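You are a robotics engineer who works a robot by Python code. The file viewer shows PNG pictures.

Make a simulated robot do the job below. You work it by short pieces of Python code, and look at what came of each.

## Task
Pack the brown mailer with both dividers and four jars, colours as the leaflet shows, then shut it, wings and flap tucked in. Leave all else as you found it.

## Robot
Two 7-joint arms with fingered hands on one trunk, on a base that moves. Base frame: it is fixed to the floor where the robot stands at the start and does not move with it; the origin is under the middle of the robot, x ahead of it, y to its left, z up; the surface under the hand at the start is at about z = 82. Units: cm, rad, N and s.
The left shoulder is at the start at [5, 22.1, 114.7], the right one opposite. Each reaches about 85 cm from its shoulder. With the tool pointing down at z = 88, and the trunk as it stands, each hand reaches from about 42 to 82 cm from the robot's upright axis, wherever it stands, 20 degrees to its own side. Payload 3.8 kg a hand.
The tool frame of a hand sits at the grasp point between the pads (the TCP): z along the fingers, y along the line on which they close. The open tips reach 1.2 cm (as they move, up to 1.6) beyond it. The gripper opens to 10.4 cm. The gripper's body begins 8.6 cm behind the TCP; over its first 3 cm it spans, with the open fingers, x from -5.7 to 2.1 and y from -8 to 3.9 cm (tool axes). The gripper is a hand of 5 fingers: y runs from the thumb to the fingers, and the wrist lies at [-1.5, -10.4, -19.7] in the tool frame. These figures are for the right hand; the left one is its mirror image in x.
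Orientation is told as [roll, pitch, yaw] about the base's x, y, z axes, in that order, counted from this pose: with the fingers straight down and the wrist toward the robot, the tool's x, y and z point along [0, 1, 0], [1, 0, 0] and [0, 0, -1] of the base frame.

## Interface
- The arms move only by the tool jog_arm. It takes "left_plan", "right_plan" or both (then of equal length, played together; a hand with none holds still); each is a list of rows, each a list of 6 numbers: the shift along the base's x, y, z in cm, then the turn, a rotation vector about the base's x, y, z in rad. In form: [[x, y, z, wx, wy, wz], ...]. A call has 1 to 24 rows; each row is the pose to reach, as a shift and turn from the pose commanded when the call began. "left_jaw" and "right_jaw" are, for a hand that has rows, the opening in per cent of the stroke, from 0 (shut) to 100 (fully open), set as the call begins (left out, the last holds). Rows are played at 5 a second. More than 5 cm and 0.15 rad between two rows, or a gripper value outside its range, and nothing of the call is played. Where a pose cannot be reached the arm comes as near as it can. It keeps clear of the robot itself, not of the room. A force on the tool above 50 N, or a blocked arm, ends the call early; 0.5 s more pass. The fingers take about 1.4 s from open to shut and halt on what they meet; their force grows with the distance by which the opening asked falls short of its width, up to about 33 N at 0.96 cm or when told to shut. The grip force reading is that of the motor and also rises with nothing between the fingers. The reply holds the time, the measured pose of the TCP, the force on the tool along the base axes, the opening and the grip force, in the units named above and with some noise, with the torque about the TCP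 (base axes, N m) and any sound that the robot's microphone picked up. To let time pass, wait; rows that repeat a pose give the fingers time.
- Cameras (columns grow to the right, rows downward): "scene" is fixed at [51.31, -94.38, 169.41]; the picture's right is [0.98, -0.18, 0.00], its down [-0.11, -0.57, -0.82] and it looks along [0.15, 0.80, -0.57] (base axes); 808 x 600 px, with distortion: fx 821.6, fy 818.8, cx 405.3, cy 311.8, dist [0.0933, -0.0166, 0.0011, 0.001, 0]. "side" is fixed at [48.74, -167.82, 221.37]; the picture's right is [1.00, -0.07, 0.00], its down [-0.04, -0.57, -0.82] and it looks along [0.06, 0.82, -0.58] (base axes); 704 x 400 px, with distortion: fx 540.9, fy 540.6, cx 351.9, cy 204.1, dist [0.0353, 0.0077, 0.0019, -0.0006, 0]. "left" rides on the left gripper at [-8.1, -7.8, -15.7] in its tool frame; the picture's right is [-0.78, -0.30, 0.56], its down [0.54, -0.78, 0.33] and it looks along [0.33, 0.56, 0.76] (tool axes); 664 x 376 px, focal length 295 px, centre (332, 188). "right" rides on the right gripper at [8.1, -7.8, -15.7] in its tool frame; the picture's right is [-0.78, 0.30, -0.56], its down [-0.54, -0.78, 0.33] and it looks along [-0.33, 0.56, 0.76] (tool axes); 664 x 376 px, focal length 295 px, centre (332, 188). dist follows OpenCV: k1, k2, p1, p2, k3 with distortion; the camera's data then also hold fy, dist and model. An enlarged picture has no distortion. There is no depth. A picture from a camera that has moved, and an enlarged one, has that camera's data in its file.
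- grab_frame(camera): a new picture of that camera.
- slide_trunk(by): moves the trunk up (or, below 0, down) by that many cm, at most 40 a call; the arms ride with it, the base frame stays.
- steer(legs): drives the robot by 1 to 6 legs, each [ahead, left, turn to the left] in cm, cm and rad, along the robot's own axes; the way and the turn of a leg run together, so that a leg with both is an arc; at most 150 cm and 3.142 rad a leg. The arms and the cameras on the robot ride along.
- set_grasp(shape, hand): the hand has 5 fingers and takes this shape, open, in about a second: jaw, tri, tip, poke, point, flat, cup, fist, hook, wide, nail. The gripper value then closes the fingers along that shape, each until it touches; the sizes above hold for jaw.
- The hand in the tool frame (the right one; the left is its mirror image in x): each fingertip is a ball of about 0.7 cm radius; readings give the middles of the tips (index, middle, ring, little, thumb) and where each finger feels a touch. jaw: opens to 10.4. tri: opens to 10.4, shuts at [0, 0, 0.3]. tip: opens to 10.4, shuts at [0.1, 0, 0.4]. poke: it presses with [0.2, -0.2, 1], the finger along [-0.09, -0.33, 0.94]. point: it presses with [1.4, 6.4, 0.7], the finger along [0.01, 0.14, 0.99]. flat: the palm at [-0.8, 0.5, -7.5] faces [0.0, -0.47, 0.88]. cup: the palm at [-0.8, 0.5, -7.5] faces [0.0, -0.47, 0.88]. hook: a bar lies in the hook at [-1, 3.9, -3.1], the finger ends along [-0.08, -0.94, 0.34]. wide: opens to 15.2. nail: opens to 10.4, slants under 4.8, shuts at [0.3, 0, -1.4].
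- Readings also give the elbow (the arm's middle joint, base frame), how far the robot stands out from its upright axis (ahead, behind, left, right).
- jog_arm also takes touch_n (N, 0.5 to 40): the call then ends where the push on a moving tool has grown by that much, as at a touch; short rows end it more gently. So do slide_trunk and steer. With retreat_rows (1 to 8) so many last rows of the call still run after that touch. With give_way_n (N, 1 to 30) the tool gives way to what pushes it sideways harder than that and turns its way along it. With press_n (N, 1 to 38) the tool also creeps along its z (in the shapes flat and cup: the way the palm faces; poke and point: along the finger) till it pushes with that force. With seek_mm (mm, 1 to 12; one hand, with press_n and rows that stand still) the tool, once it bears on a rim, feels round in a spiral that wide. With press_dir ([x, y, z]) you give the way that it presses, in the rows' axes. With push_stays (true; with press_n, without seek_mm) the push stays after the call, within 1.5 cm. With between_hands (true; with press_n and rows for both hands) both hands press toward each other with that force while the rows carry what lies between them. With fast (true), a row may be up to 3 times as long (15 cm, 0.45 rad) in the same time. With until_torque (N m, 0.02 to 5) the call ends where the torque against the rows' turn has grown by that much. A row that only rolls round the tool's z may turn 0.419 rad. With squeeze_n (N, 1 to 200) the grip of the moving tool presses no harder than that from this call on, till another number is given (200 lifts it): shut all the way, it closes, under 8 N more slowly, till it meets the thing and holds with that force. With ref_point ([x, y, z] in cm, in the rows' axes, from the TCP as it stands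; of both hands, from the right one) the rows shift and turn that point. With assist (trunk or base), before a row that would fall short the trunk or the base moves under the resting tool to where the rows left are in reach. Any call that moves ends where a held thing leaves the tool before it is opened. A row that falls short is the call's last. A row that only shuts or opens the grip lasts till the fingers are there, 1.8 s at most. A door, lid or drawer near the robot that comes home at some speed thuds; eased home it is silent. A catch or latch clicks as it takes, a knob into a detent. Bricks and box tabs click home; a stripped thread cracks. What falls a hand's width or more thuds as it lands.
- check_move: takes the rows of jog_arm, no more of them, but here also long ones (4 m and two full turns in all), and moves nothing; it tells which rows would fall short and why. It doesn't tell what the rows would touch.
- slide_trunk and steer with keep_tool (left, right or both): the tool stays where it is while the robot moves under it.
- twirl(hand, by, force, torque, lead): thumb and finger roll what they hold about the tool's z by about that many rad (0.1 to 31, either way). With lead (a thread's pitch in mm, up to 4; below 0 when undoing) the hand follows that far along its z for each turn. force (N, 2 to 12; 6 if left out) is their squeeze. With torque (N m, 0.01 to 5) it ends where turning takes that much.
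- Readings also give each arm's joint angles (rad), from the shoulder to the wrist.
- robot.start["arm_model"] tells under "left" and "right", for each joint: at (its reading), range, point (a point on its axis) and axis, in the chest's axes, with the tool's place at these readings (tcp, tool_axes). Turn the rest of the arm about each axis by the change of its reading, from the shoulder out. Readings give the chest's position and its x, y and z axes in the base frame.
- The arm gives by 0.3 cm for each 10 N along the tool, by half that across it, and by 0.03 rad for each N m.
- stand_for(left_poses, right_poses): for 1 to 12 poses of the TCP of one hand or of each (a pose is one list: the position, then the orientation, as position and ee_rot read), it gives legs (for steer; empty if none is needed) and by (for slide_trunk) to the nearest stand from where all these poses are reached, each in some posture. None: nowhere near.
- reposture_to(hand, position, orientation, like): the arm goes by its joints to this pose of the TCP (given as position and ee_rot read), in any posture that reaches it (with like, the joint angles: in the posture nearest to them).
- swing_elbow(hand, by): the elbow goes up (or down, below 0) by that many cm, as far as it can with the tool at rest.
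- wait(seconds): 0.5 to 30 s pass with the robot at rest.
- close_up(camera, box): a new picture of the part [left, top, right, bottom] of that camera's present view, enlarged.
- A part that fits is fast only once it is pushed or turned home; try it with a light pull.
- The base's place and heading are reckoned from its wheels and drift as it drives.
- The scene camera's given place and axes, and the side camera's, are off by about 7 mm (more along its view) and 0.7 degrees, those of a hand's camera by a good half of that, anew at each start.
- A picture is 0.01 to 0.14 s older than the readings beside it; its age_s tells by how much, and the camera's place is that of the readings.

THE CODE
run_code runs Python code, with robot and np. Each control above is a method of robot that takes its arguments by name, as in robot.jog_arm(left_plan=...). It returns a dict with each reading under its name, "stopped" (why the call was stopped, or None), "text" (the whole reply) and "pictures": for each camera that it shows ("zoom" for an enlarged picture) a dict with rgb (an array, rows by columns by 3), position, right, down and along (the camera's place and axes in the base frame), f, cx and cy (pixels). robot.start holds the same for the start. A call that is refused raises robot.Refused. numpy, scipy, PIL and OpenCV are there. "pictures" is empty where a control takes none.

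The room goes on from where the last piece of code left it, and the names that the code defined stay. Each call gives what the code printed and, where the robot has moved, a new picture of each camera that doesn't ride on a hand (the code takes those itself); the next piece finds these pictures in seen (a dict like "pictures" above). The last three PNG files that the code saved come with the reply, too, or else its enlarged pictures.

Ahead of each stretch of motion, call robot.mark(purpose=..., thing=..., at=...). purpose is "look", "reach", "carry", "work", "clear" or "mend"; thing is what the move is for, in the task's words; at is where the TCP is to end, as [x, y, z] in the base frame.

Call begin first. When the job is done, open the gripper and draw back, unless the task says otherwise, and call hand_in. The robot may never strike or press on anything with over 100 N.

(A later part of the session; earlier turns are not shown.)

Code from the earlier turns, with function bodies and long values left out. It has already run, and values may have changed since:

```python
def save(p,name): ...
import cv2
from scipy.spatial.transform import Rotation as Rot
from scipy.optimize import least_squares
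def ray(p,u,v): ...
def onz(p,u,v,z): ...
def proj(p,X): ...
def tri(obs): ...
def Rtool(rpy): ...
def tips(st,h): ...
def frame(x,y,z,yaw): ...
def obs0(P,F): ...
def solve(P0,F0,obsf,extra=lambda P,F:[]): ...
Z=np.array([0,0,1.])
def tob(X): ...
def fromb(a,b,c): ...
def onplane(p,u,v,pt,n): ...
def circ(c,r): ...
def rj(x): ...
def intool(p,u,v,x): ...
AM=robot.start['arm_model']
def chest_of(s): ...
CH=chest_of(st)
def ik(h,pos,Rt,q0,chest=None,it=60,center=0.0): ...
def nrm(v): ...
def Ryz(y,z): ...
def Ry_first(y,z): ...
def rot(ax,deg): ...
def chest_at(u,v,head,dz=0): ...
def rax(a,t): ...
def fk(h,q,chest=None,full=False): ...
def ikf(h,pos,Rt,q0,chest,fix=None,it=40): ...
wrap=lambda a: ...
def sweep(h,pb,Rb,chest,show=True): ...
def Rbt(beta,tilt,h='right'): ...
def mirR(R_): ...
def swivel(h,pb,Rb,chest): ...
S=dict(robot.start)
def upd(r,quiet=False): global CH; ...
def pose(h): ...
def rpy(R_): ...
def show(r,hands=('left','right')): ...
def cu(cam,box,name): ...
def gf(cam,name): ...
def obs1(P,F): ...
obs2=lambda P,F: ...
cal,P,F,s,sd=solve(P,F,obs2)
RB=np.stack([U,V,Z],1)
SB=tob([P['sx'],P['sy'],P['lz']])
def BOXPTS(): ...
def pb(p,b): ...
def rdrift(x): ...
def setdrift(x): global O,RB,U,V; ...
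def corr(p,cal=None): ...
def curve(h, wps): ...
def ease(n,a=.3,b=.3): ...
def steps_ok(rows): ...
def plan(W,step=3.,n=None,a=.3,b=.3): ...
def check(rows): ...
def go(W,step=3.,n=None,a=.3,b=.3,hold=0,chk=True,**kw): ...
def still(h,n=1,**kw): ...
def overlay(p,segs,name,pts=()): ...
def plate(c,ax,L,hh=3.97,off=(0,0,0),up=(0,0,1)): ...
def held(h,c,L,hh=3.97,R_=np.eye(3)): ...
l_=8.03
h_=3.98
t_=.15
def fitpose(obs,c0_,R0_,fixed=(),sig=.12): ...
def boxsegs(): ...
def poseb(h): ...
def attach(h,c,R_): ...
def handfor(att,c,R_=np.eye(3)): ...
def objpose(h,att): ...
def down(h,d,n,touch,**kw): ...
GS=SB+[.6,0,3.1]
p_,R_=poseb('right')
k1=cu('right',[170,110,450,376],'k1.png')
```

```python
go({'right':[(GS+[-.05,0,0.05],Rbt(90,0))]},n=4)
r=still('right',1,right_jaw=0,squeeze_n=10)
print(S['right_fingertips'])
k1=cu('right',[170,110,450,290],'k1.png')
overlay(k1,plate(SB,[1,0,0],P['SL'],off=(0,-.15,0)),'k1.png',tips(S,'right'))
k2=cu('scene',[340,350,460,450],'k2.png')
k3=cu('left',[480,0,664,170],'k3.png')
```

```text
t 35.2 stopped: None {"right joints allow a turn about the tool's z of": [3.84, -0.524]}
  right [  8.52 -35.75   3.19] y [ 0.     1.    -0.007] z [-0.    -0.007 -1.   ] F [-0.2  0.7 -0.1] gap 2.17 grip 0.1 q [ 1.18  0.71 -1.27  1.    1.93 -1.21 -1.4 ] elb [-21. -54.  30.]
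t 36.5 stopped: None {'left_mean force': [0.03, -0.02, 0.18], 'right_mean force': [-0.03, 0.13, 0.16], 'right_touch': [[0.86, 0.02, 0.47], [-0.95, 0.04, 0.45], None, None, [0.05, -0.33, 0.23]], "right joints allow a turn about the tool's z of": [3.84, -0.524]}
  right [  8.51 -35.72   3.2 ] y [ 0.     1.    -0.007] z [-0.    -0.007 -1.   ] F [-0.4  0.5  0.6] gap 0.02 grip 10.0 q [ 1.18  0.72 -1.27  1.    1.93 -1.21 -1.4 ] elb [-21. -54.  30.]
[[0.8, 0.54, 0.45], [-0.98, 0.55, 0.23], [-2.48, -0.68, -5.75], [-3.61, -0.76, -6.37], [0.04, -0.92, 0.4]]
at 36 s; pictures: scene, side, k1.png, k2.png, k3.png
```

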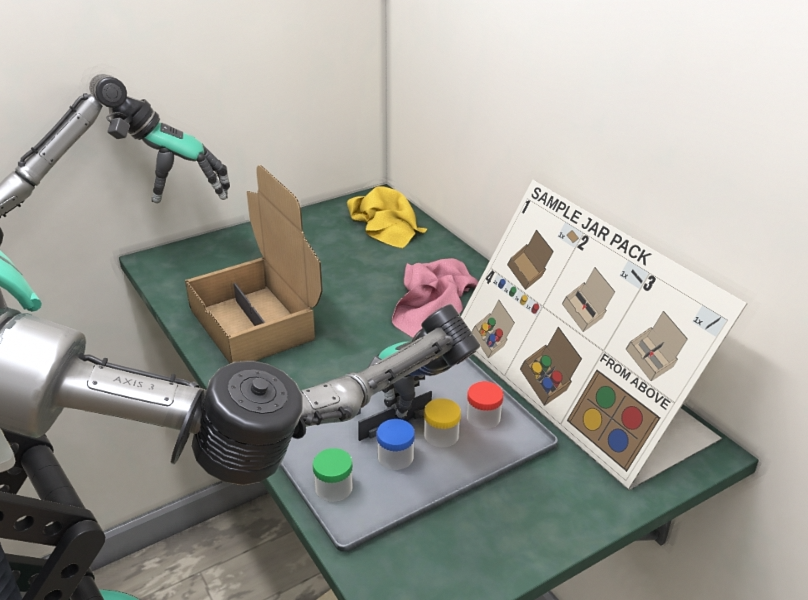

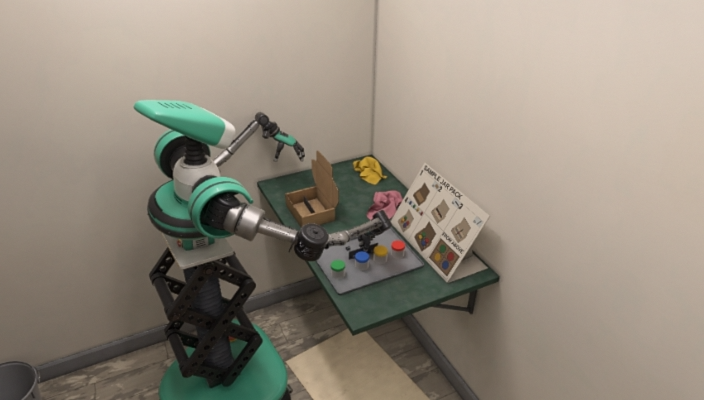

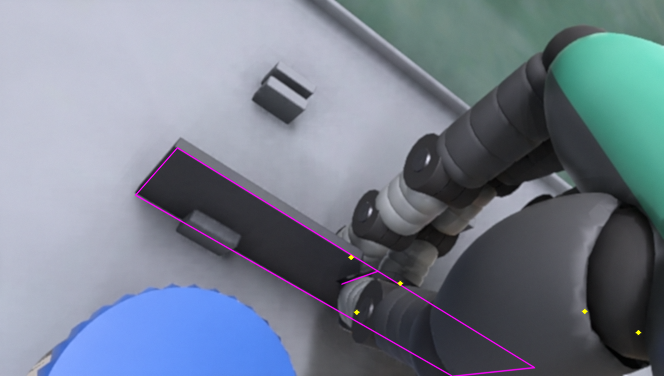

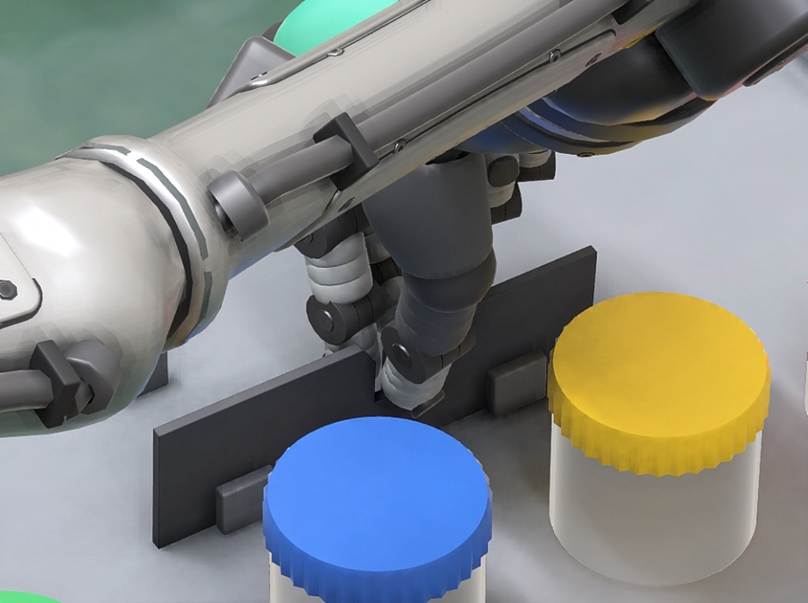

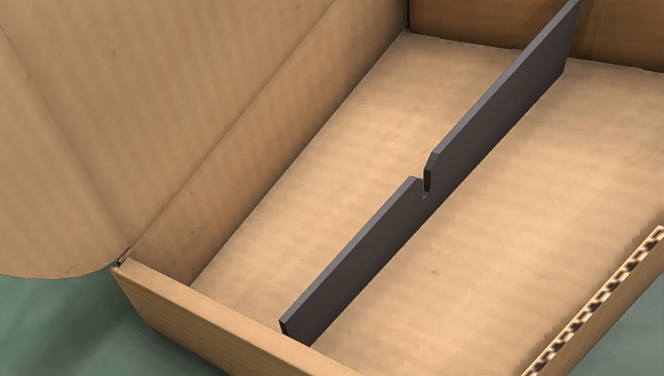

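```python
def sim(h,rows,q0=None,start=None,center=.03):
    p0,R0_=start or pose(h); q=np.array(q0 if q0 is not None else S[h+'_joint angles']); out=[]
    rg=np.array(AM[h]['range']); mid=rg.mean(1); hw=(rg[:,1]-rg[:,0])/2
    for row in rows:
        pos=p0+row[:3]; Rt=Rot.from_rotvec(row[3:]).as_matrix()@R0_
        for k in range(6):
            p,Rc,pts,axs=fk(h,q,CH,True)
            e=np.r_[(pos-p)/30,cv2.Rodrigues(Rt@Rc.T)[0].ravel()]
            Jm=np.c_[np.cross(axs,p-pts)/30,axs].T; Ji=Jm.T@np.linalg.inv(Jm@Jm.T+1e-3*np.eye(6))
            q=np.clip(q+Ji@e+(np.eye(7)-Ji@Jm)@(-center*((q-mid)/hw)**3),rg[:,0],rg[:,1])
        out.append((q.copy(),tob(pts[3]),tob(pts[5]),np.linalg.norm(e)))
    return out
for Hc in ([-3,-17,24],[-2,-20,30]):
  for gam in (0,25,45):
    y=[np.cos(np.radians(gam)),0,np.sin(np.radians(gam))]; Hc=np.array(Hc,float)
    Rr=Ryz(y,[0,1,0]); Rl=Ryz(y,[0,-1,0]); p_=poseb('right')[0]
    rows=plan({'right':[(p_+[0,0,4],Rbt(90,0)),(Hc,Rr)],'left':[(Hc+Rr[:,0]*3.3+[0,7,0],Rl)]})
    print(Hc,gam,len(rows['right']))
    for h in rows:
        o=sim(h,rows[h]); print('  ',h,o[-1][0].round(2),'elb',o[-1][1].round(0),'wr',o[-1][2].round(0),'maxv',max(x[1][1] for x in o),'q6max',max(x[0][5] for x in o).round(2),'err',max(x[3] for x in o).round(3))
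```

```text
Traceback (most recent call last):
  File "code39", line 18, in <module>
    rows=plan({'right':[(p_+[0,0,4],Rbt(90,0)),(Hc,Rr)],'left':[(Hc+Rr[:,0]*3.3+[0,7,0],Rl)]})
  File "code26", line 26, in plan
    else: raise ValueError('too long for one call')
          ^^^^^^^^^^^^^^^^^^^^^^^^^^^^^^^^^^^^^^^^^
ValueError: too long for one call
at 36 s; pictures: none, as the robot has not moved
```

```python
_curve=curve
def curve(h,wps):
    f,T=_curve(h,wps); tt=np.linspace(0,T,400); X=f(tt); dX=np.diff(X,axis=0)
    ds=np.sqrt(np.linalg.norm(dX[:,:3],axis=1)**2+(22*np.linalg.norm(dX[:,3:],axis=1))**2)+1e-7
    s_=np.r_[0,np.cumsum(ds)]
    return (lambda x:f(np.interp(x,s_,tt))),s_[-1]
for Hc in ([-3,-17,24],[-2,-20,30]):
  for gam in (0,25,45):
    y=[np.cos(np.radians(gam)),0,np.sin(np.radians(gam))]; Hc=np.array(Hc,float)
    Rr=Ryz(y,[0,1,0]); Rl=Ryz(y,[0,-1,0]); p_=poseb('right')[0]
    rows=plan({'right':[(p_+[0,0,4],Rbt(90,0)),(Hc,Rr)],'left':[(Hc+Rr[:,0]*3.3+[0,7,0],Rl)]})
    print(Hc,gam,len(rows['right']))
    for h in rows:
        o=sim(h,rows[h]); print('  ',h,o[-1][0].round(2),'elb',o[-1][1].round(0),'wr',o[-1][2].round(0),'maxv',max(x[1][1] for x in o),'q6max',max(x[0][5] for x in o).round(2),'err',round(max(x[3] for x in o),3))
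```

```text
[ -3. -17.  24.] 0 24
   right [ 0.45  1.02 -0.82  2.12  2.04  0.05  0.49] elb [-34. -62.  25.] wr [-13. -37.  22.] maxv -54.35 q6max 0.05 err 0.0
   left [ 0.16  0.28 -0.09  2.03  1.44 -0.9   0.67] elb [-43.  13.  12.] wr [-13.  10.  26.] maxv 23.14 q6max -0.9 err 0.0
[ -3. -17.  24.] 25 24
   right [ 0.05  0.48 -0.28  1.98  2.17 -0.44 -0.38] elb [-41. -52.  14.] wr [-12. -37.  18.] maxv -51.78 q6max -0.44 err 0.0
   left [ 0.1   0.14 -0.02  1.95  1.75 -0.93 -0.04] elb [-45.   9.  11.] wr [-13.  10.  21.] maxv 23.29 q6max -0.93 err 0.0
[ -3. -17.  24.] 45 24
   right [ 0.08  0.27 -0.17  1.82  2.27 -0.75 -0.85] elb [-41. -46.  12.] wr [ -9. -37.  16.] maxv -46.42 q6max -0.74 err 0.0
   left [ 0.12  0.05  0.02  1.82  1.97 -1.09 -0.55] elb [-44.   7.  11.] wr [-12.  10.  18.] maxv 23.27 q6max -1.09 err 0.0
[ -2. -20.  30.] 0 24
   right [ 0.65  1.2  -0.87  2.19  2.06  0.04  0.68] elb [-34. -65.  30.] wr [-12. -40.  28.] maxv -54.36 q6max 0.04 err 0.0
   left [ 0.32  0.29 -0.18  2.08  1.28 -0.89  0.93] elb [-39.  13.  13.] wr [-12.   7.  32.] maxv 23.16 q6max -0.89 err 0.0
[ -2. -20.  30.] 25 24
   right [ 0.14  0.65 -0.25  2.07  2.18 -0.37 -0.17] elb [-38. -56.  17.] wr [-11. -40.  24.] maxv -54.36 q6max -0.37 err 0.0
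   left [ 0.22  0.17 -0.12  2.02  1.6  -0.82  0.19] elb [-41.  10.  12.] wr [-12.   7.  27.] maxv 23.31 q6max -0.82 err 0.0
[ -2. -20.  30.] 45 24
   right [ 0.14  0.39 -0.13  1.92  2.27 -0.68 -0.66] elb [-39. -50.  13.] wr [ -8. -40.  22.] maxv -49.65 q6max -0.67 err 0.0
   left [ 0.21  0.06 -0.07  1.91  1.87 -0.95 -0.38] elb [-41.   7.  12.] wr [-11.   7.  24.] maxv 23.29 q6max -0.95 err 0.0
at 36 s; pictures: none, as the robot has not moved
```

```python
gam=35; y=[np.cos(np.radians(gam)),0,np.sin(np.radians(gam))]; Hc=np.array([-3,-19,28.])
Rr=Ryz(y,[0,1,0]); Rl=Ryz(y,[0,-1,0]); p_=poseb('right')[0]
robot.mark(purpose='carry',thing='short divider',at=fromb(*Hc).tolist())
r=upd(robot.set_grasp(shape='tri',hand='left'),True)
Rl0=poseb('left')[1]
def slerp(A,B,t): return Rot.from_rotvec(Rot.from_matrix(B@A.T).as_rotvec()*t).as_matrix()@A
W={'right':[(p_+[0,0,3.5],Rbt(90,0)),(p_+[-2,3,10],slerp(Rbt(90,0),Rr,.15)),(Hc,Rr)],'left':[([-3.5,16,21],slerp(Rl0,Rl,.2)),(Hc+Rr[:,0]*3.3+[0,7,0],Rl)]}
rows=plan(W,a=.25,b=.2); print(len(rows['left']), rows['right'][:6].round(2))
go(W,a=.25,b=.2,left_jaw=28)
k1=cu('right',[150,60,480,330],'k1.png')
k2=cu('left',[180,60,514,330],'k2.png')
k3=cu('scene',[200,130,400,290],'k3.png')
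```

```text
24 [[-0.    0.    0.35  0.    0.   -0.  ]
 [-0.    0.    1.07  0.    0.   -0.  ]
 [-0.01  0.01  2.27  0.    0.   -0.  ]
 [-0.06  0.04  3.95  0.01  0.01 -0.  ]
 [-0.56  0.39  5.76  0.04  0.04 -0.02]
 [-1.42  0.99  7.51  0.08  0.09 -0.05]]
t 42.5 stopped: None {'right_touch': [[0.91, 0.03, 0.37], [-0.87, -0.03, 0.38], None, None, [-0.21, -0.19, 0.27]], "left joints allow a turn about the tool's z of": [2.793, -3.491], "right joints allow a turn about the tool's z of": [0.698, -2.793]}
  right [ -3.03 -19.04  28.18] y [ 0.821 -0.002  0.57 ] z [-0.001  1.     0.005] F [ 0.3 -0.4 -0.2] gap 0.02 grip 10.1 q [ 0.11  0.59 -0.28  2.    2.46 -0.45 -0.66] elb [-39. -54.  15.]
  left [ -4.83 -12.09  30.82] y [ 0.818 -0.     0.575] z [ 0.002 -1.    -0.003] F [-0.4 -0.5 -0.1] gap 2.79 grip 0.0 q [ 0.16  0.22 -0.13  1.98  1.88 -0.81 -0.2 ] elb [-43.  11.  12.]
at 43 s; pictures: scene, side, k1.png, k2.png, k3.png
```

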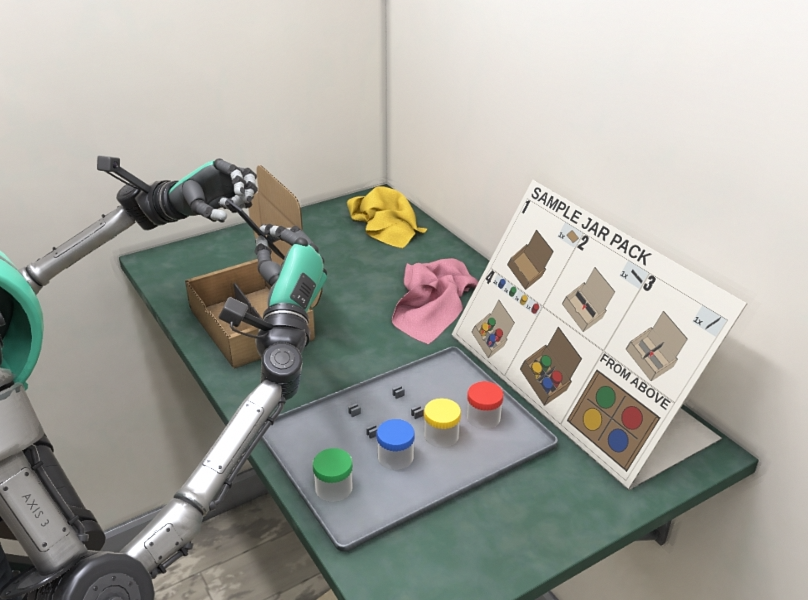

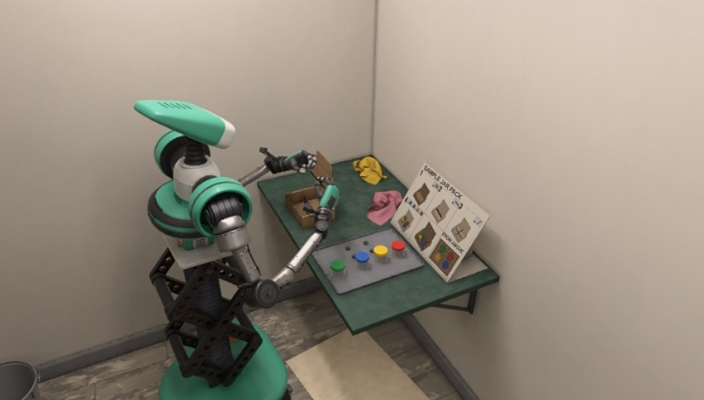

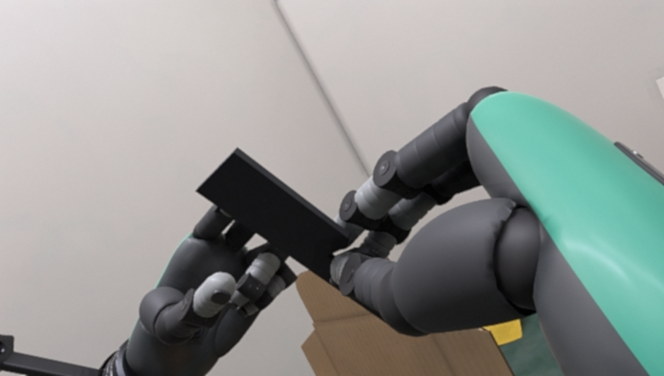

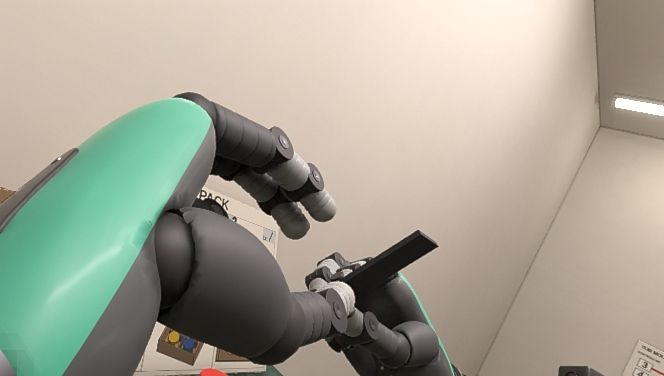

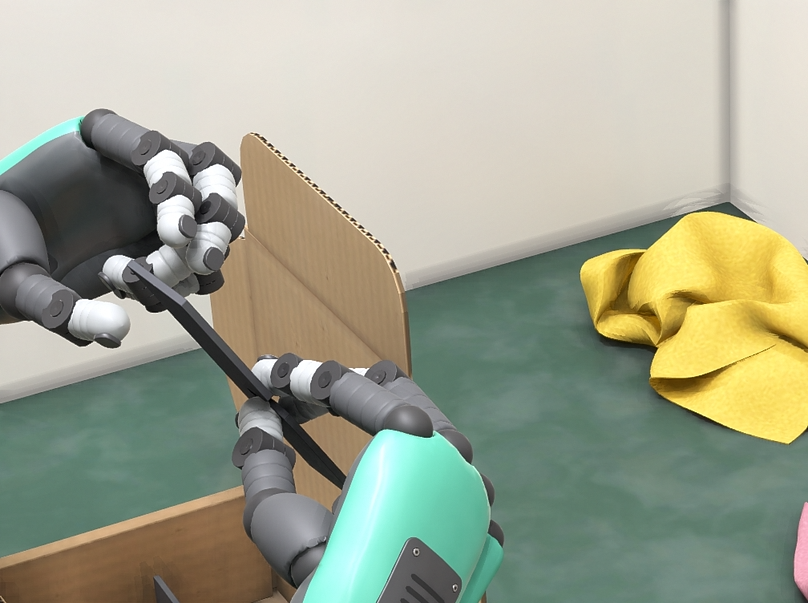

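```python
m1=cu('right',[190,140,360,275],'m1.png')
m2=cu('left',[310,190,460,300],'m2.png')
m3=cu('scene',[210,185,300,265],'m3.png')
```

```text
at 43 s; pictures: m1.png, m2.png, m3.png
```

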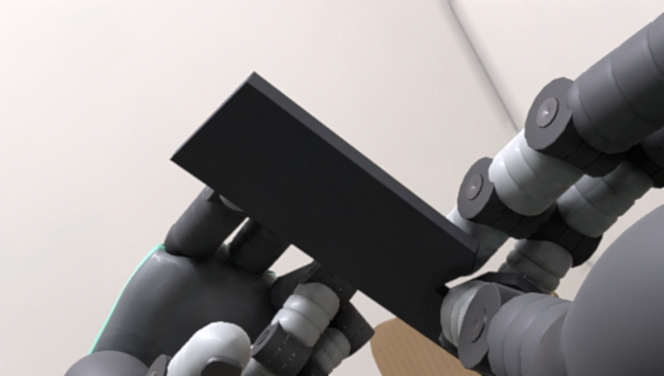

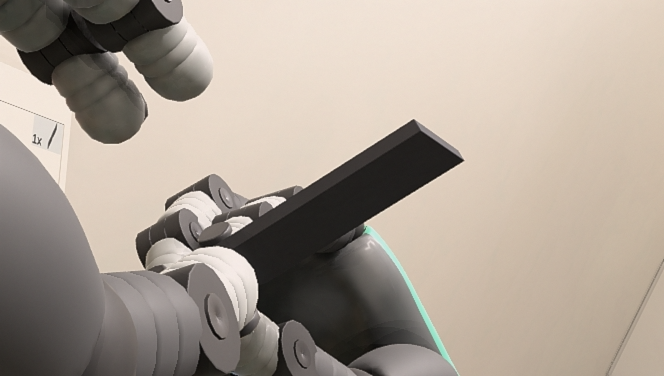

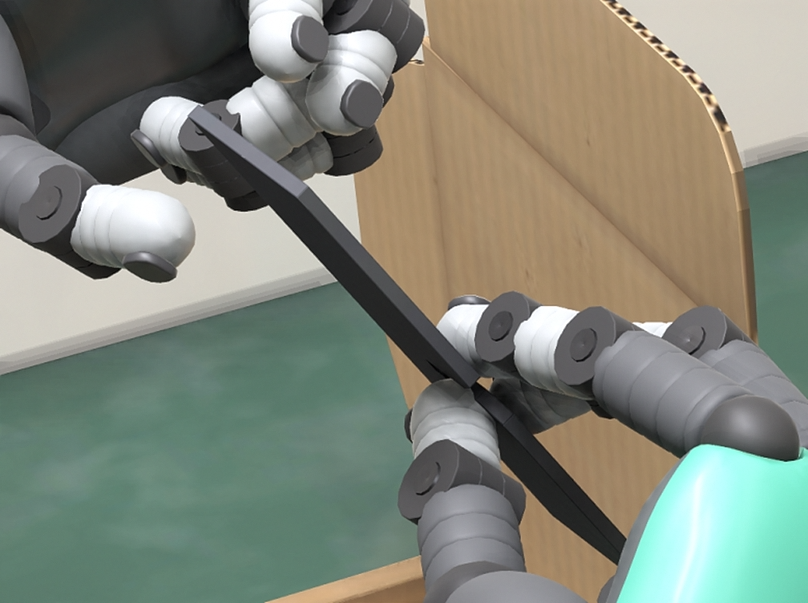

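```python
s_=6.35
D_=np.diag([1,-1,-1.])
OB=[(m1,(-s_,t_,0),247,81,1.5),(m1,(-s_,-t_,0),255,71,1.5),(m1,(-s_,t_,h_),170,160,1.5),(m1,(-.58,-t_,0),478,243,2),
(m2,(-s_,-t_,h_),414,120,1.5),(m2,(-s_,t_,h_),421,129,1.5),(m2,(-s_,t_,0),464,160,1.5),
(m3,(-s_,-t_,h_),199,106,2),(m3,(-s_,t_,h_),188,116,2),(m3,(-s_,-t_,0),307,186,2),(m3,(-s_,t_,0),298,198,2),(m3,(-.58,t_,0),470,388,2),(m3,(-.58,-t_,0),479,376,2)]
cS,RS=fitpose(OB,Hc+[0,-1,0],Rl@D_)
print(attach('right',cS,RS)[0].round(2),attach('left',cS,RS)[0].round(2))
```

```text
centre [ -3.21 -19.86  28.61] rot deg [-0.74  4.1   6.53] sd [0.08 0.12 0.08] [0.32 0.29 0.33] off {'left': array([-0.05, -0.03, -0.02]), 'right': array([0.01, 0.04, 0.05]), 'scene': array([ 0.04, -0.  , -0.03])} res [ 0.2  0.4 -0.1  0.1 -0.5 -0.5  0.5 -0.  -0.4 -1.   0.1  1.1  0.3 -0.3
 -0.3 -0.7 -0.6  0.2  0.8 -0.1 -0.6 -0.1 -0.3  0.2  0.8  0.4 -0.4 -0.3
 -0.2  0.1  0.3  0.4  0.3 -0.  -0.2]
[ 0.46  0.1  -0.82] [2.71 0.06 7.77]
at 43 s; pictures: none, as the robot has not moved
```

```python
gL=cS+RS@np.array([-2.7,0,3.08]); RgL=RS@D_
robot.mark(purpose='reach',thing='short divider',at=fromb(*gL).tolist())
go({'left':[(gL-RgL[:,2]*2.5,RgL),(gL,RgL)]},n=7)
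m1=cu('right',[190,140,400,300],'m1.png')
m2=cu('left',[260,140,460,300],'m2.png')
m3=cu('scene',[210,185,300,265],'m3.png')
print(attach('left',cS,RS)[0].round(2))
```

```text
t 44.4 stopped: None {'right_touch': [[0.86, 0.17, 0.37], [-1.02, -0.03, 0.38], None, None, [-0.14, -0.22, 0.31]], "left joints allow a turn about the tool's z of": [3.142, 0.0]}
  left [ -5.14 -16.92  30.96] y [0.854 0.1   0.51 ] z [ 0.111 -0.994  0.009] F [-0.4 -0.1  0.4] gap 2.79 grip 0.1 q [ 0.12  0.23 -0.3   2.09  1.65 -0.53 -0.02] elb [-44.  11.  12.]
[2.86 0.16 3.12]
at 44 s; pictures: scene, side, m1.png, m2.png, m3.png
```

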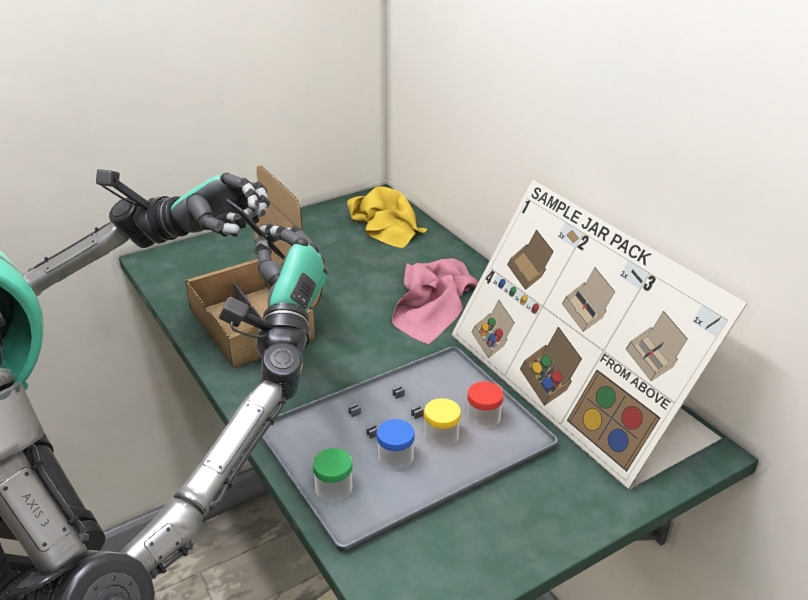

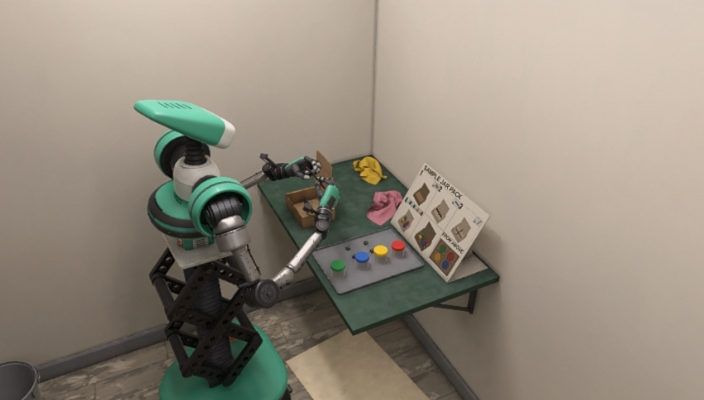

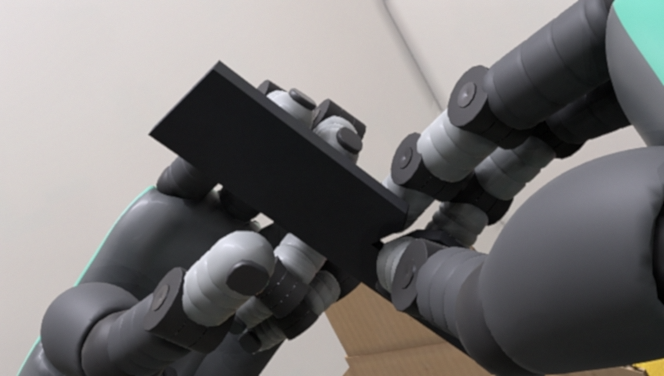

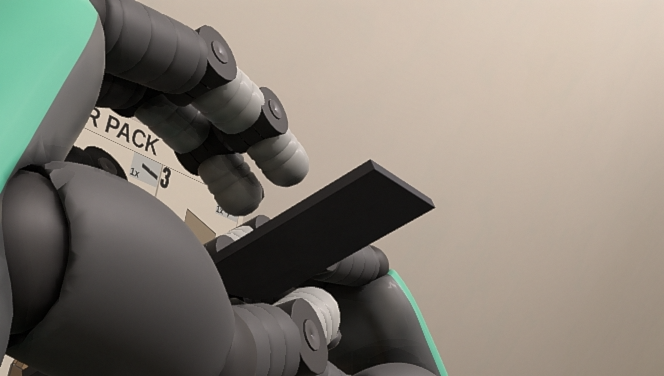

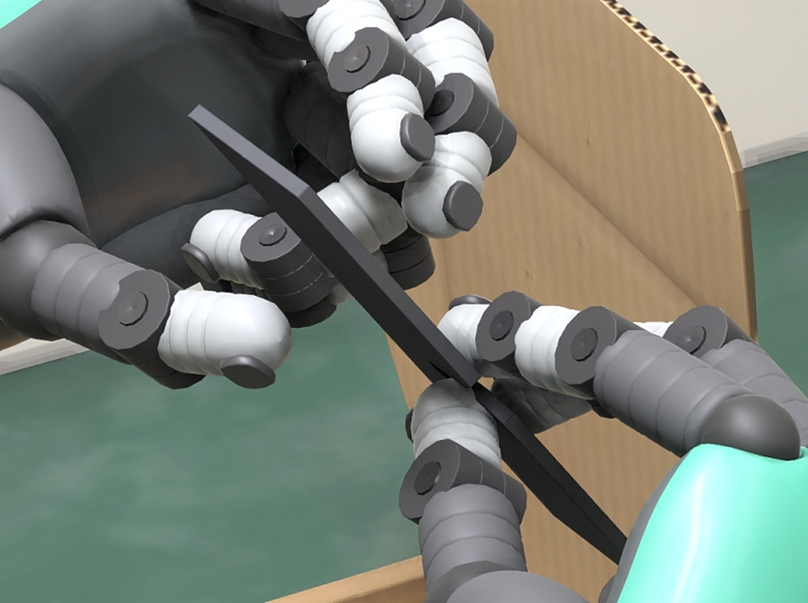

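```python
r=still('left',1,left_jaw=0,squeeze_n=12)
print(S['left_fingertips'])
m2=cu('left',[260,140,460,300],'m2.png')
m3=cu('scene',[210,185,300,265],'m3.png')
```

```text
t 45.9 stopped: None {'left_mean force': [0.12, 0.0, 0.17], 'left_touch': [[-0.8, -0.04, 0.43], [0.91, 0.17, 0.43], None, None, [-0.02, -0.27, 0.29]], 'right_mean force': [-0.2, -0.21, -0.13], 'right_touch': [[0.95, 0.17, 0.45], [-0.95, 0.03, 0.35], None, None, [-0.07, -0.29, 0.31]], "left joints allow a turn about the tool's z of": [3.142, 0.0]}
  left [ -5.13 -16.92  30.93] y [0.854 0.1   0.51 ] z [ 0.111 -0.994  0.009] F [ 0.3  0.2 -0.4] gap 0.02 grip 11.8 q [ 0.12  0.23 -0.3   2.08  1.65 -0.53 -0.02] elb [-44.  11.  12.]
[[-0.91, 0.5, 0.4], [0.92, 0.6, 0.41], [2.53, -0.7, -5.59], [3.63, -0.82, -6.23], [-0.05, -0.83, 0.36]]
at 46 s; pictures: scene, side, m2.png, m3.png
```

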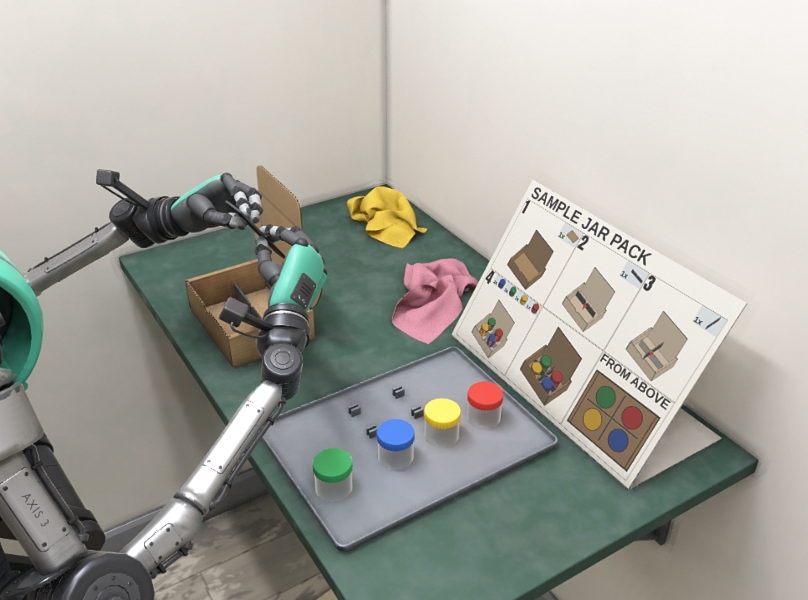

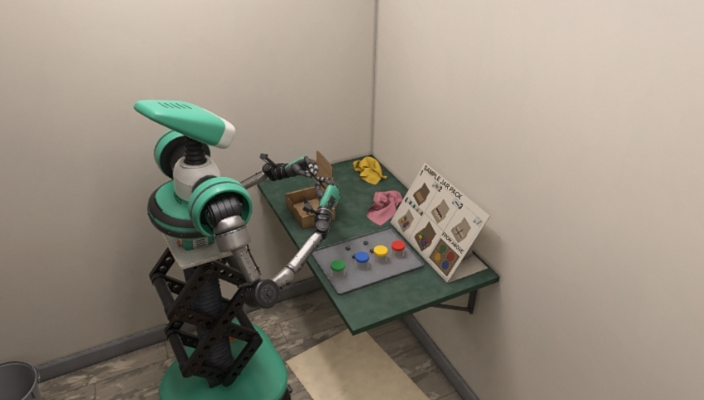

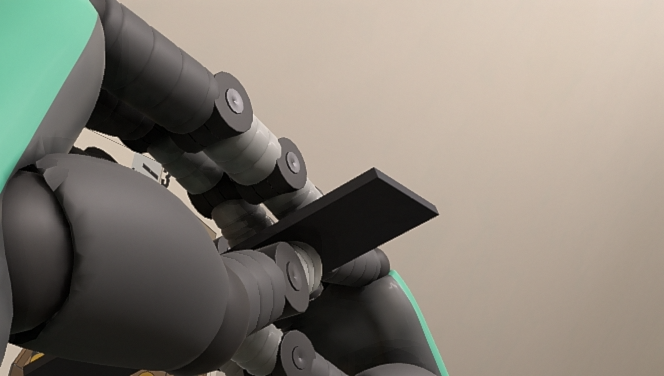

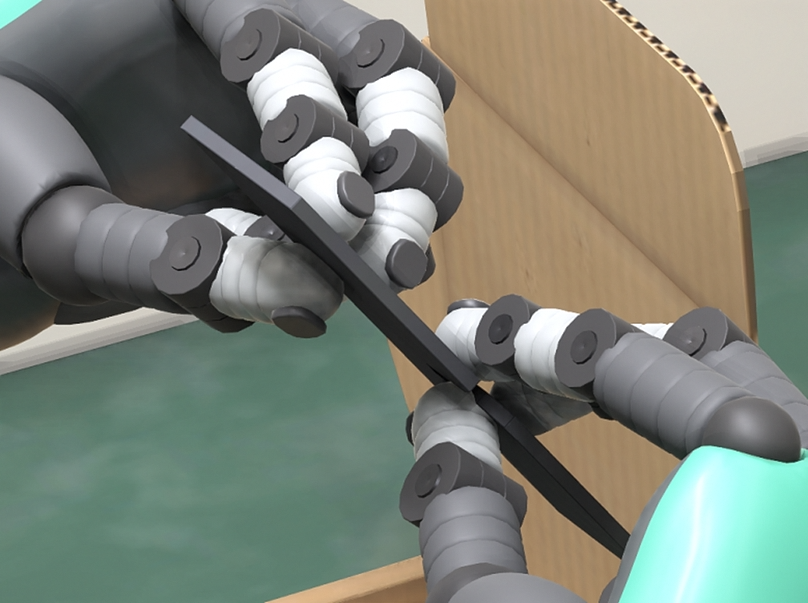

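```python
robot.mark(purpose='clear',thing='short divider',at=fromb(-2,-25,18).tolist())
r=still('right',1,right_jaw=30)
pr,Rr_=poseb('right'); pl,Rl_=poseb('left')
def camat(h,p_,R_):
    sx=1 if h=='right' else -1; Rw_=RB@R_
    cpos=fromb(*p_)+Rw_@[8.1*sx,-7.8,-15.7]
    return dict(position=cpos,right=Rw_@[-.7754,.2966*sx,-.5576*sx],down=Rw_@[-.5354*sx,-.7769,.3312],along=Rw_@[-.3349*sx,.5554,.7612],f=295.4,cx=332,cy=188,cam=h)
Rpick=Rbt(90,35)
for t in (.4,.55,.7):
  for p_ in ([-2,-24,18],[0,-22,14]):
    cm=camat('right',p_,slerp(Rr_,Rpick,t)); print(t,p_,tob(cm['position']).round(0),proj(cm,[fromb(.4,0,4),fromb(.4,0,8),fromb(-6,0,8),fromb(6.7,0,8)]).round(0).tolist())
```

```text
t 47.7 stopped: None {'left_mean force': [0.01, -0.08, -0.03], 'left_touch': [[-0.95, -0.04, 0.48], [1.02, 0.15, 0.26], None, None, [-0.01, -0.28, 0.28]], 'right_mean force': [-0.02, -0.04, -0.03], "right joints allow a turn about the tool's z of": [0.698, -2.793]}
  right [ -3.02 -19.06  28.16] y [ 0.821 -0.002  0.57 ] z [0.    1.    0.003] F [-0.2 -0.   0.8] gap 3.02 grip 0.1 q [ 0.11  0.58 -0.28  2.    2.46 -0.45 -0.66] elb [-39. -54.  15.]
0.4 [-2, -24, 18] [-14. -38.  25.] [[226.0, 251.0], [233.0, 225.0], [183.0, 222.0], [274.0, 228.0]]
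0.4 [0, -22, 14] [-12. -36.  21.] [[222.0, 231.0], [229.0, 203.0], [173.0, 197.0], [274.0, 208.0]]
0.55 [-2, -24, 18] [-14. -36.  26.] [[226.0, 204.0], [239.0, 182.0], [192.0, 165.0], [277.0, 195.0]]
0.55 [0, -22, 14] [-12. -34.  22.] [[227.0, 185.0], [241.0, 160.0], [189.0, 139.0], [283.0, 177.0]]
0.7 [-2, -24, 18] [-15. -35.  27.] [[237.0, 158.0], [256.0, 141.0], [215.0, 112.0], [289.0, 165.0]]
0.7 [0, -22, 14] [-13. -33.  23.] [[244.0, 141.0], [264.0, 122.0], [220.0, 87.0], [300.0, 149.0]]
at 48 s; pictures: scene, side
```

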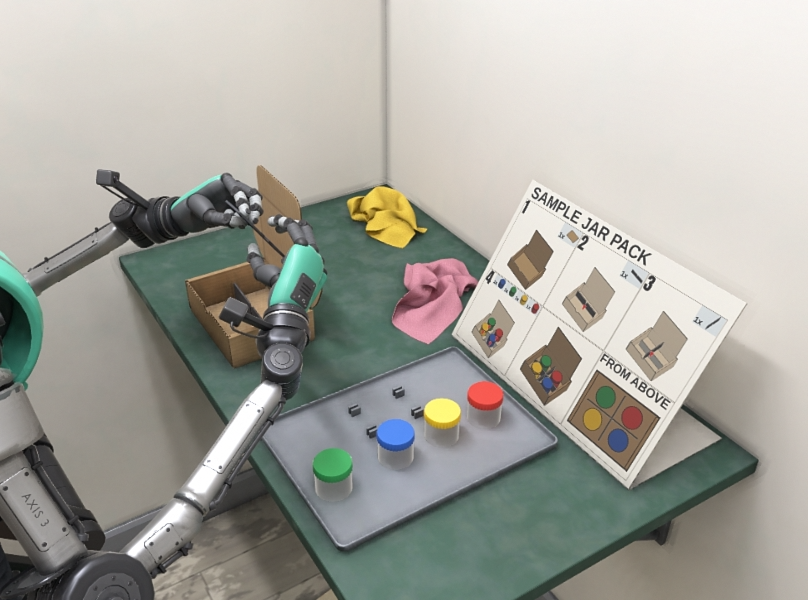

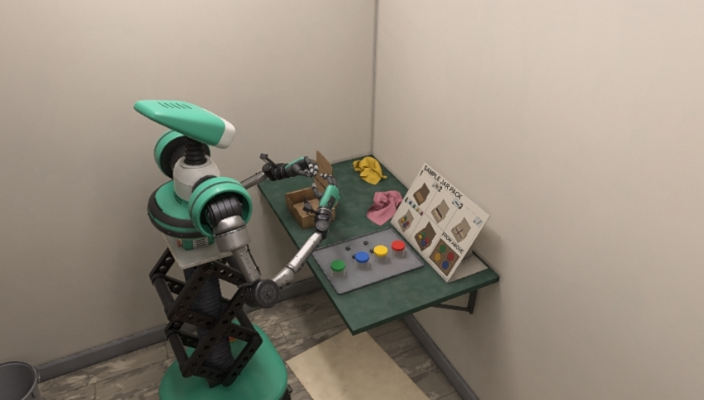

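```python
attS=attach('left',cS,RS)
robot.mark(purpose='carry',thing='short divider',at=fromb(-2.3,0,3.2).tolist())
ph,Rh=handfor(attS,[-.6,0,7.5]); print(ph,Rh.round(2))
Rmid=slerp(Rr_,Rpick,.6)
cm=camat('right',[7,-27,14],Rmid); print(proj(cm,[fromb(.4,0,4),fromb(.4,0,8),fromb(-6,0,8),fromb(6.7,0,8)]).round(0).tolist())
W={'left':[(pl-Rl_[:,2]*4,Rl_),([-4.5,-4,22],slerp(Rl_,Rh,.6)),(ph,Rh)],'right':[(pr-Rr_[:,2]*3,Rr_),([7,-27,14],Rmid)]}
rows=plan(W,a=.25,b=.25)
for h in rows:
    o=sim(h,rows[h]); print('  ',h,len(o),o[-1][0].round(2),'elb',o[-1][1].round(0),'maxv',max(x[1][1] for x in o),'err',round(max(x[3] for x in o),3))
go(W,a=.25,b=.25)
m1=cu('right',[150,100,330,230],'m1.png')
m2=cu('left',[260,120,520,320],'m2.png')
m3=cu('scene',[200,240,320,340],'m3.png')
```

```text
[-3.40805274  0.14534668 10.61322596] [[ 1.  0. -0.]
 [ 0. -1.  0.]
 [-0. -0. -1.]]
[[179.0, 126.0], [194.0, 101.0], [137.0, 70.0], [239.0, 126.0]]
   left 24 [ 0.82  0.68 -0.7   1.6   1.51 -1.5  -1.04] elb [-32.  23.  24.] maxv 23.1 err 0.0
   right 24 [ 0.51  0.53 -0.21  1.5   1.66 -1.15 -1.11] elb [-30. -52.  18.] maxv -51.44 err 0.0
t 53.0 stopped: None {'left_touch': [[-0.93, 0.03, 0.46], [0.89, 0.11, 0.36], None, None, [-0.01, -0.29, 0.3]], "left joints allow a turn about the tool's z of": [2.269, -2.443], "right joints allow a turn about the tool's z of": [0.524, -2.094]}
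  left [-3.32  0.22 10.72] y [-0.002 -1.     0.004] z [-0.001 -0.004 -1.   ] F [-0.7  0.2 -0.3] gap 0.02 grip 12.0 q [ 0.76  0.61 -0.57  1.59  1.44 -1.58 -1.06] elb [-32.  21.  22.]
  right [  7.04 -27.07  13.94] y [0.259 0.778 0.572] z [ 0.184  0.542 -0.82 ] F [-0.   0.5 -0.8] gap 3.04 grip 0.0 q [ 0.58  0.7  -0.44  1.5   1.88 -0.99 -1.15] elb [-29. -56.  21.]
at 53 s; pictures: scene, side, m1.png, m2.png, m3.png
```

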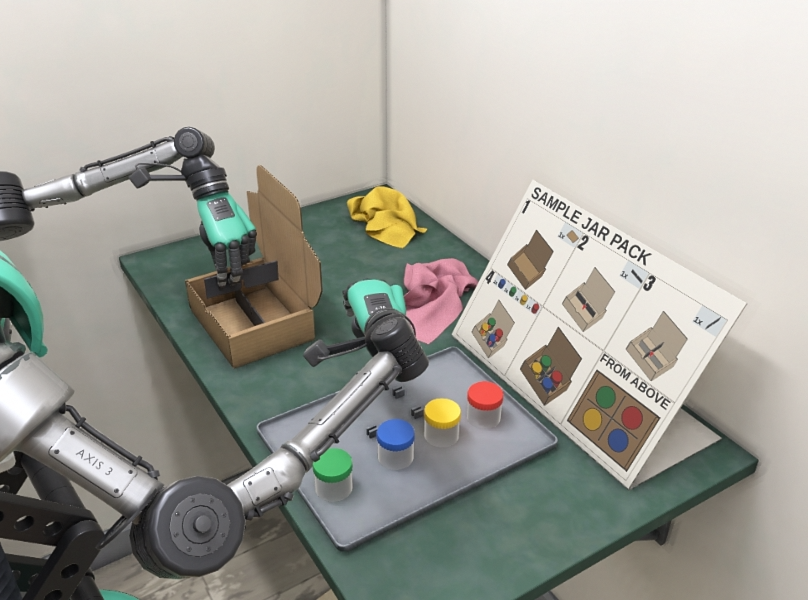

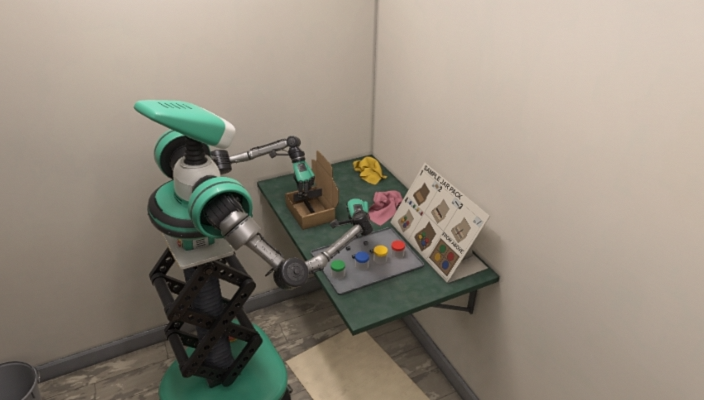

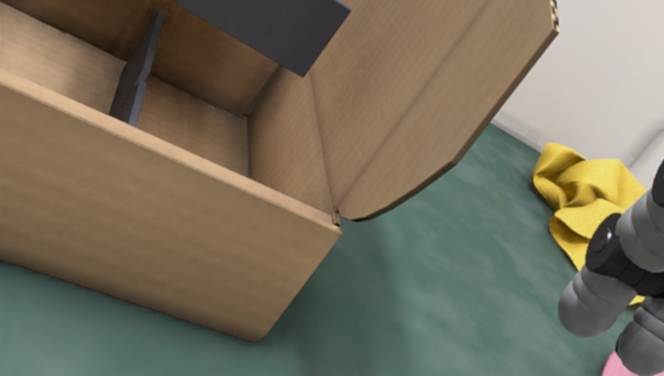

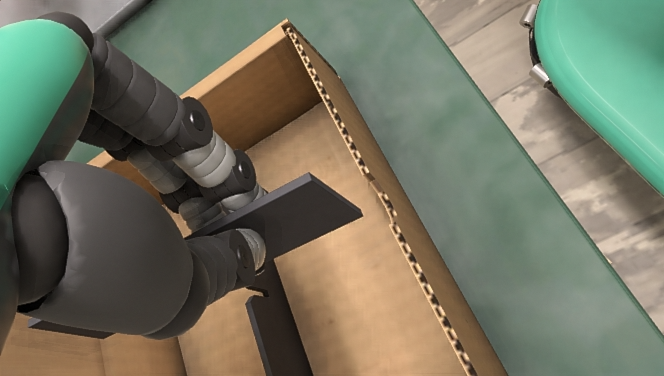

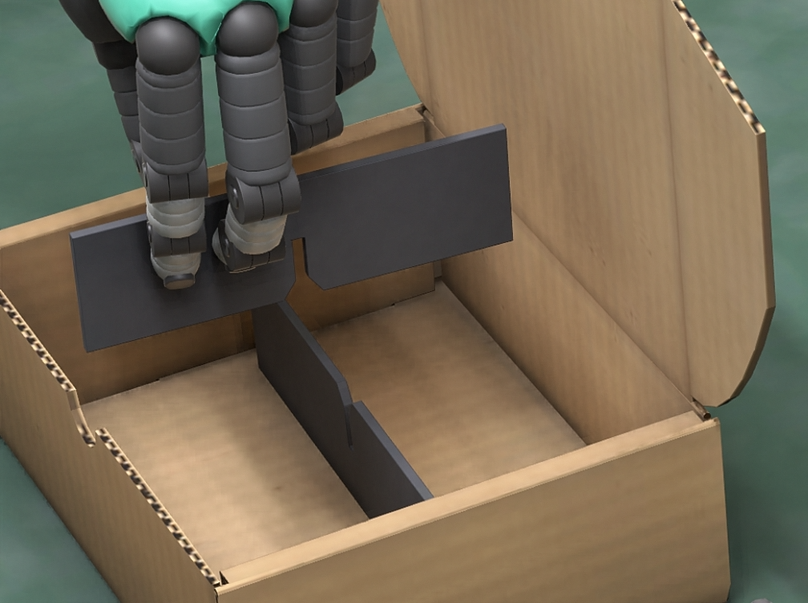

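```python
m1=cu('right',[110,45,280,165],'m1.png')
m2b=cu('left',[335,190,475,330],'m2b.png')
m4=cu('left',[300,260,510,376],'m4.png')
```

```text
at 53 s; pictures: m1.png, m2b.png, m4.png
```

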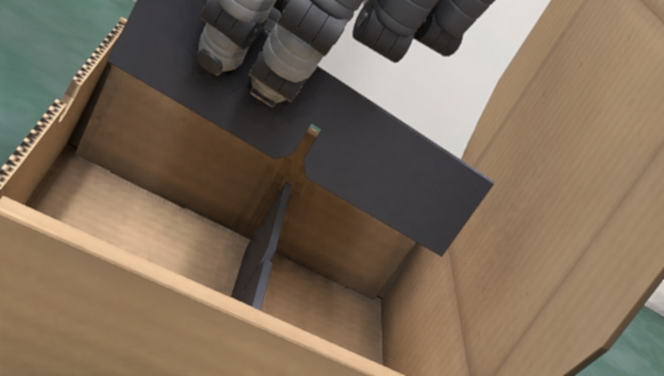

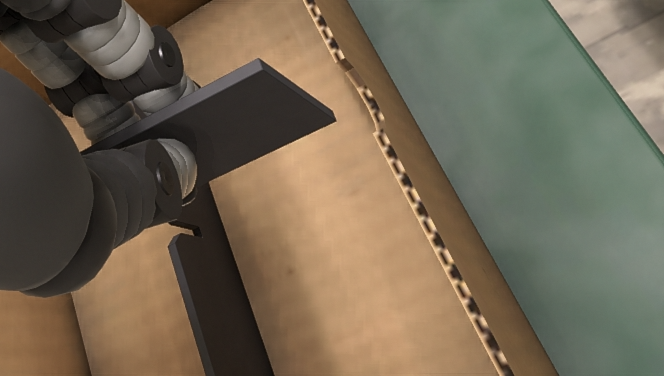

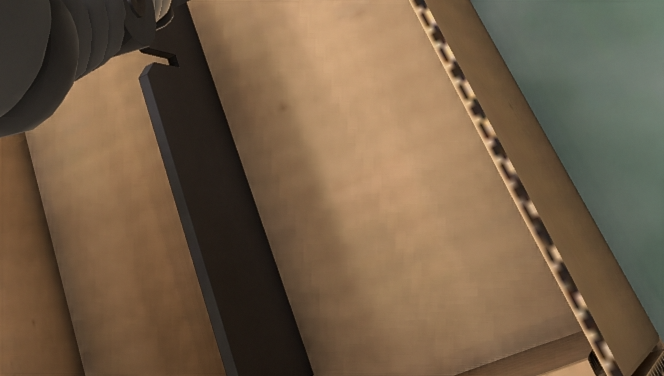

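```python
def fit2(obsS,obsL,cS0,RS0,cL0,sig=.15):
    allo=obsS+obsL; cams=sorted({o[0]['cam'] for o in allo}); cs={id(o[0]):corr(o[0]) for o in allo}
    def res(x):
        Rs=Rot.from_rotvec(x[3:6]).as_matrix()@RS0; Rl_=rax(Z,x[9]); off={c:x[10+3*i:13+3*i] for i,c in enumerate(cams)}
        return np.concatenate([(proj(cs[id(p)],fromb(*(cS0+x[:3]+Rs@np.array(b)+off[p['cam']])))[0]-[u,v])/sg for p,b,u,v,sg in obsS]+[(proj(cs[id(p)],fromb(*(cL0+x[6:9]+Rl_@np.array(b)+off[p['cam']])))[0]-[u,v])/sg for p,b,u,v,sg in obsL]+[x[10:]/sig])
    s__=least_squares(res,np.zeros(10+3*len(cams)),loss='soft_l1',f_scale=1.5); x=s__.x; C=np.linalg.pinv(s__.jac.T@s__.jac)
    print('short',(cS0+x[:3]).round(2),np.degrees(x[3:6]).round(2),'long',(cL0+x[6:9]).round(2),np.degrees(x[9]).round(2),'sd diff',[round(float(np.sqrt(C[i,i]+C[6+i,6+i]-2*C[i,6+i])),2) for i in range(3)],dict(zip(cams,x[10:].reshape(-1,3).round(2))),'\n',s__.fun.round(1))
    return cS0+x[:3],Rot.from_rotvec(x[3:6]).as_matrix()@RS0,cL0+x[6:9],x[9]
OS=[(m3,(-s_,-t_,h_),72,237,1.5),(m3,(-s_,t_,h_),69,232,1.5),(m3,(-s_,-t_,0),87,353,1.5),(m3,(s_,-t_,h_),507,128,1.5),(m3,(s_,t_,h_),503,124,1.5),(m3,(s_,-t_,0),513,240,1.5),(m3,(.58,-t_,0),325,289,1.5),
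(m1,(-s_,-t_,0),108,62,1.5),(m1,(s_,-t_,0),442,255,1.5),(m1,(s_,-t_,h_),494,184,1.5),(m1,(.58,-t_,0),305,178,1.5),(m1,(-.58,-t_,0),274,158,2),
(m2b,(-s_,-t_,h_),260,58,1.5),(m2b,(-s_,t_,h_),263,68,1.5),(m2b,(-s_,t_,0),336,121,1.5),(m2,(s_,t_,h_),28,326,2.5),(m2,(s_,t_,0),102,338,2.5)]
OL=[(m3,(t_,.58,h_),345,378,2),(m3,(t_,-.58,h_),362,401,1.5),(m3,(-t_,l_,0),260,366,3),
(m1,(t_,l_,h_),291,186,2),(m1,(t_,-.58,h_),271,264,1.5),(m1,(-t_,-.58,h_),263,261,1.5),
(m2b,(t_,.58,h_),168,246,1.5),(m2b,(-t_,-.19,2.0),199,230,3),(m4,(t_,.58,h_),139,77,1.5)]
cS,RS,cL,yL=fit2(OS,OL,np.array([-.6,0,7.5]),np.eye(3),np.array([.4,-.1,.1]))
RL=rax(Z,yL)
for p,nm,sg in((m1,'m1.png',-1),(m2,'m2.png',1),(m3,'m3.png',-1)):
    overlay(p,plate(cL+RL[:,0]*t_,RL[:,1],2*l_,h_)+plate(cS+sg*t_*RS[:,1],RS[:,0],2*s_,h_,up=RS[:,2]),nm)
```

```text
short [-0.55  0.22  7.67] [ 3.79  0.14 -4.57] long [ 0.32 -0.19  0.11] -2.09 sd diff [0.03, 0.05, 0.04] {'left': array([-0.15,  0.04,  0.06]), 'right': array([ 0.08, -0.06, -0.1 ]), 'scene': array([0.05, 0.01, 0.04])} 
 [-0.1  0.7 -0.3  0.1  0.4 -0.8 -0.6 -0.  -0.4 -1.   0.6 -0.2 -0.7  0.4
 -1.1  0.  -0.4  1.2 -0.5 -0.3  0.1 -0.3  0.4  1.  -1.3 -0.5 -0.6  0.9
  0.6  0.4 -0.3 -0.6  0.4 -0.5  1.1  1.2  0.  -0.5  0.4  0.9  0.3 -0.5
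  0.6 -0.3  0.7 -0.8  0.6 -0.1  0.4 -1.4  0.7  0.2 -1.   0.3  0.4  0.6
 -0.4 -0.7  0.3  0.1  0.2]
at 53 s; pictures: m1.png, m2.png, m3.png
```

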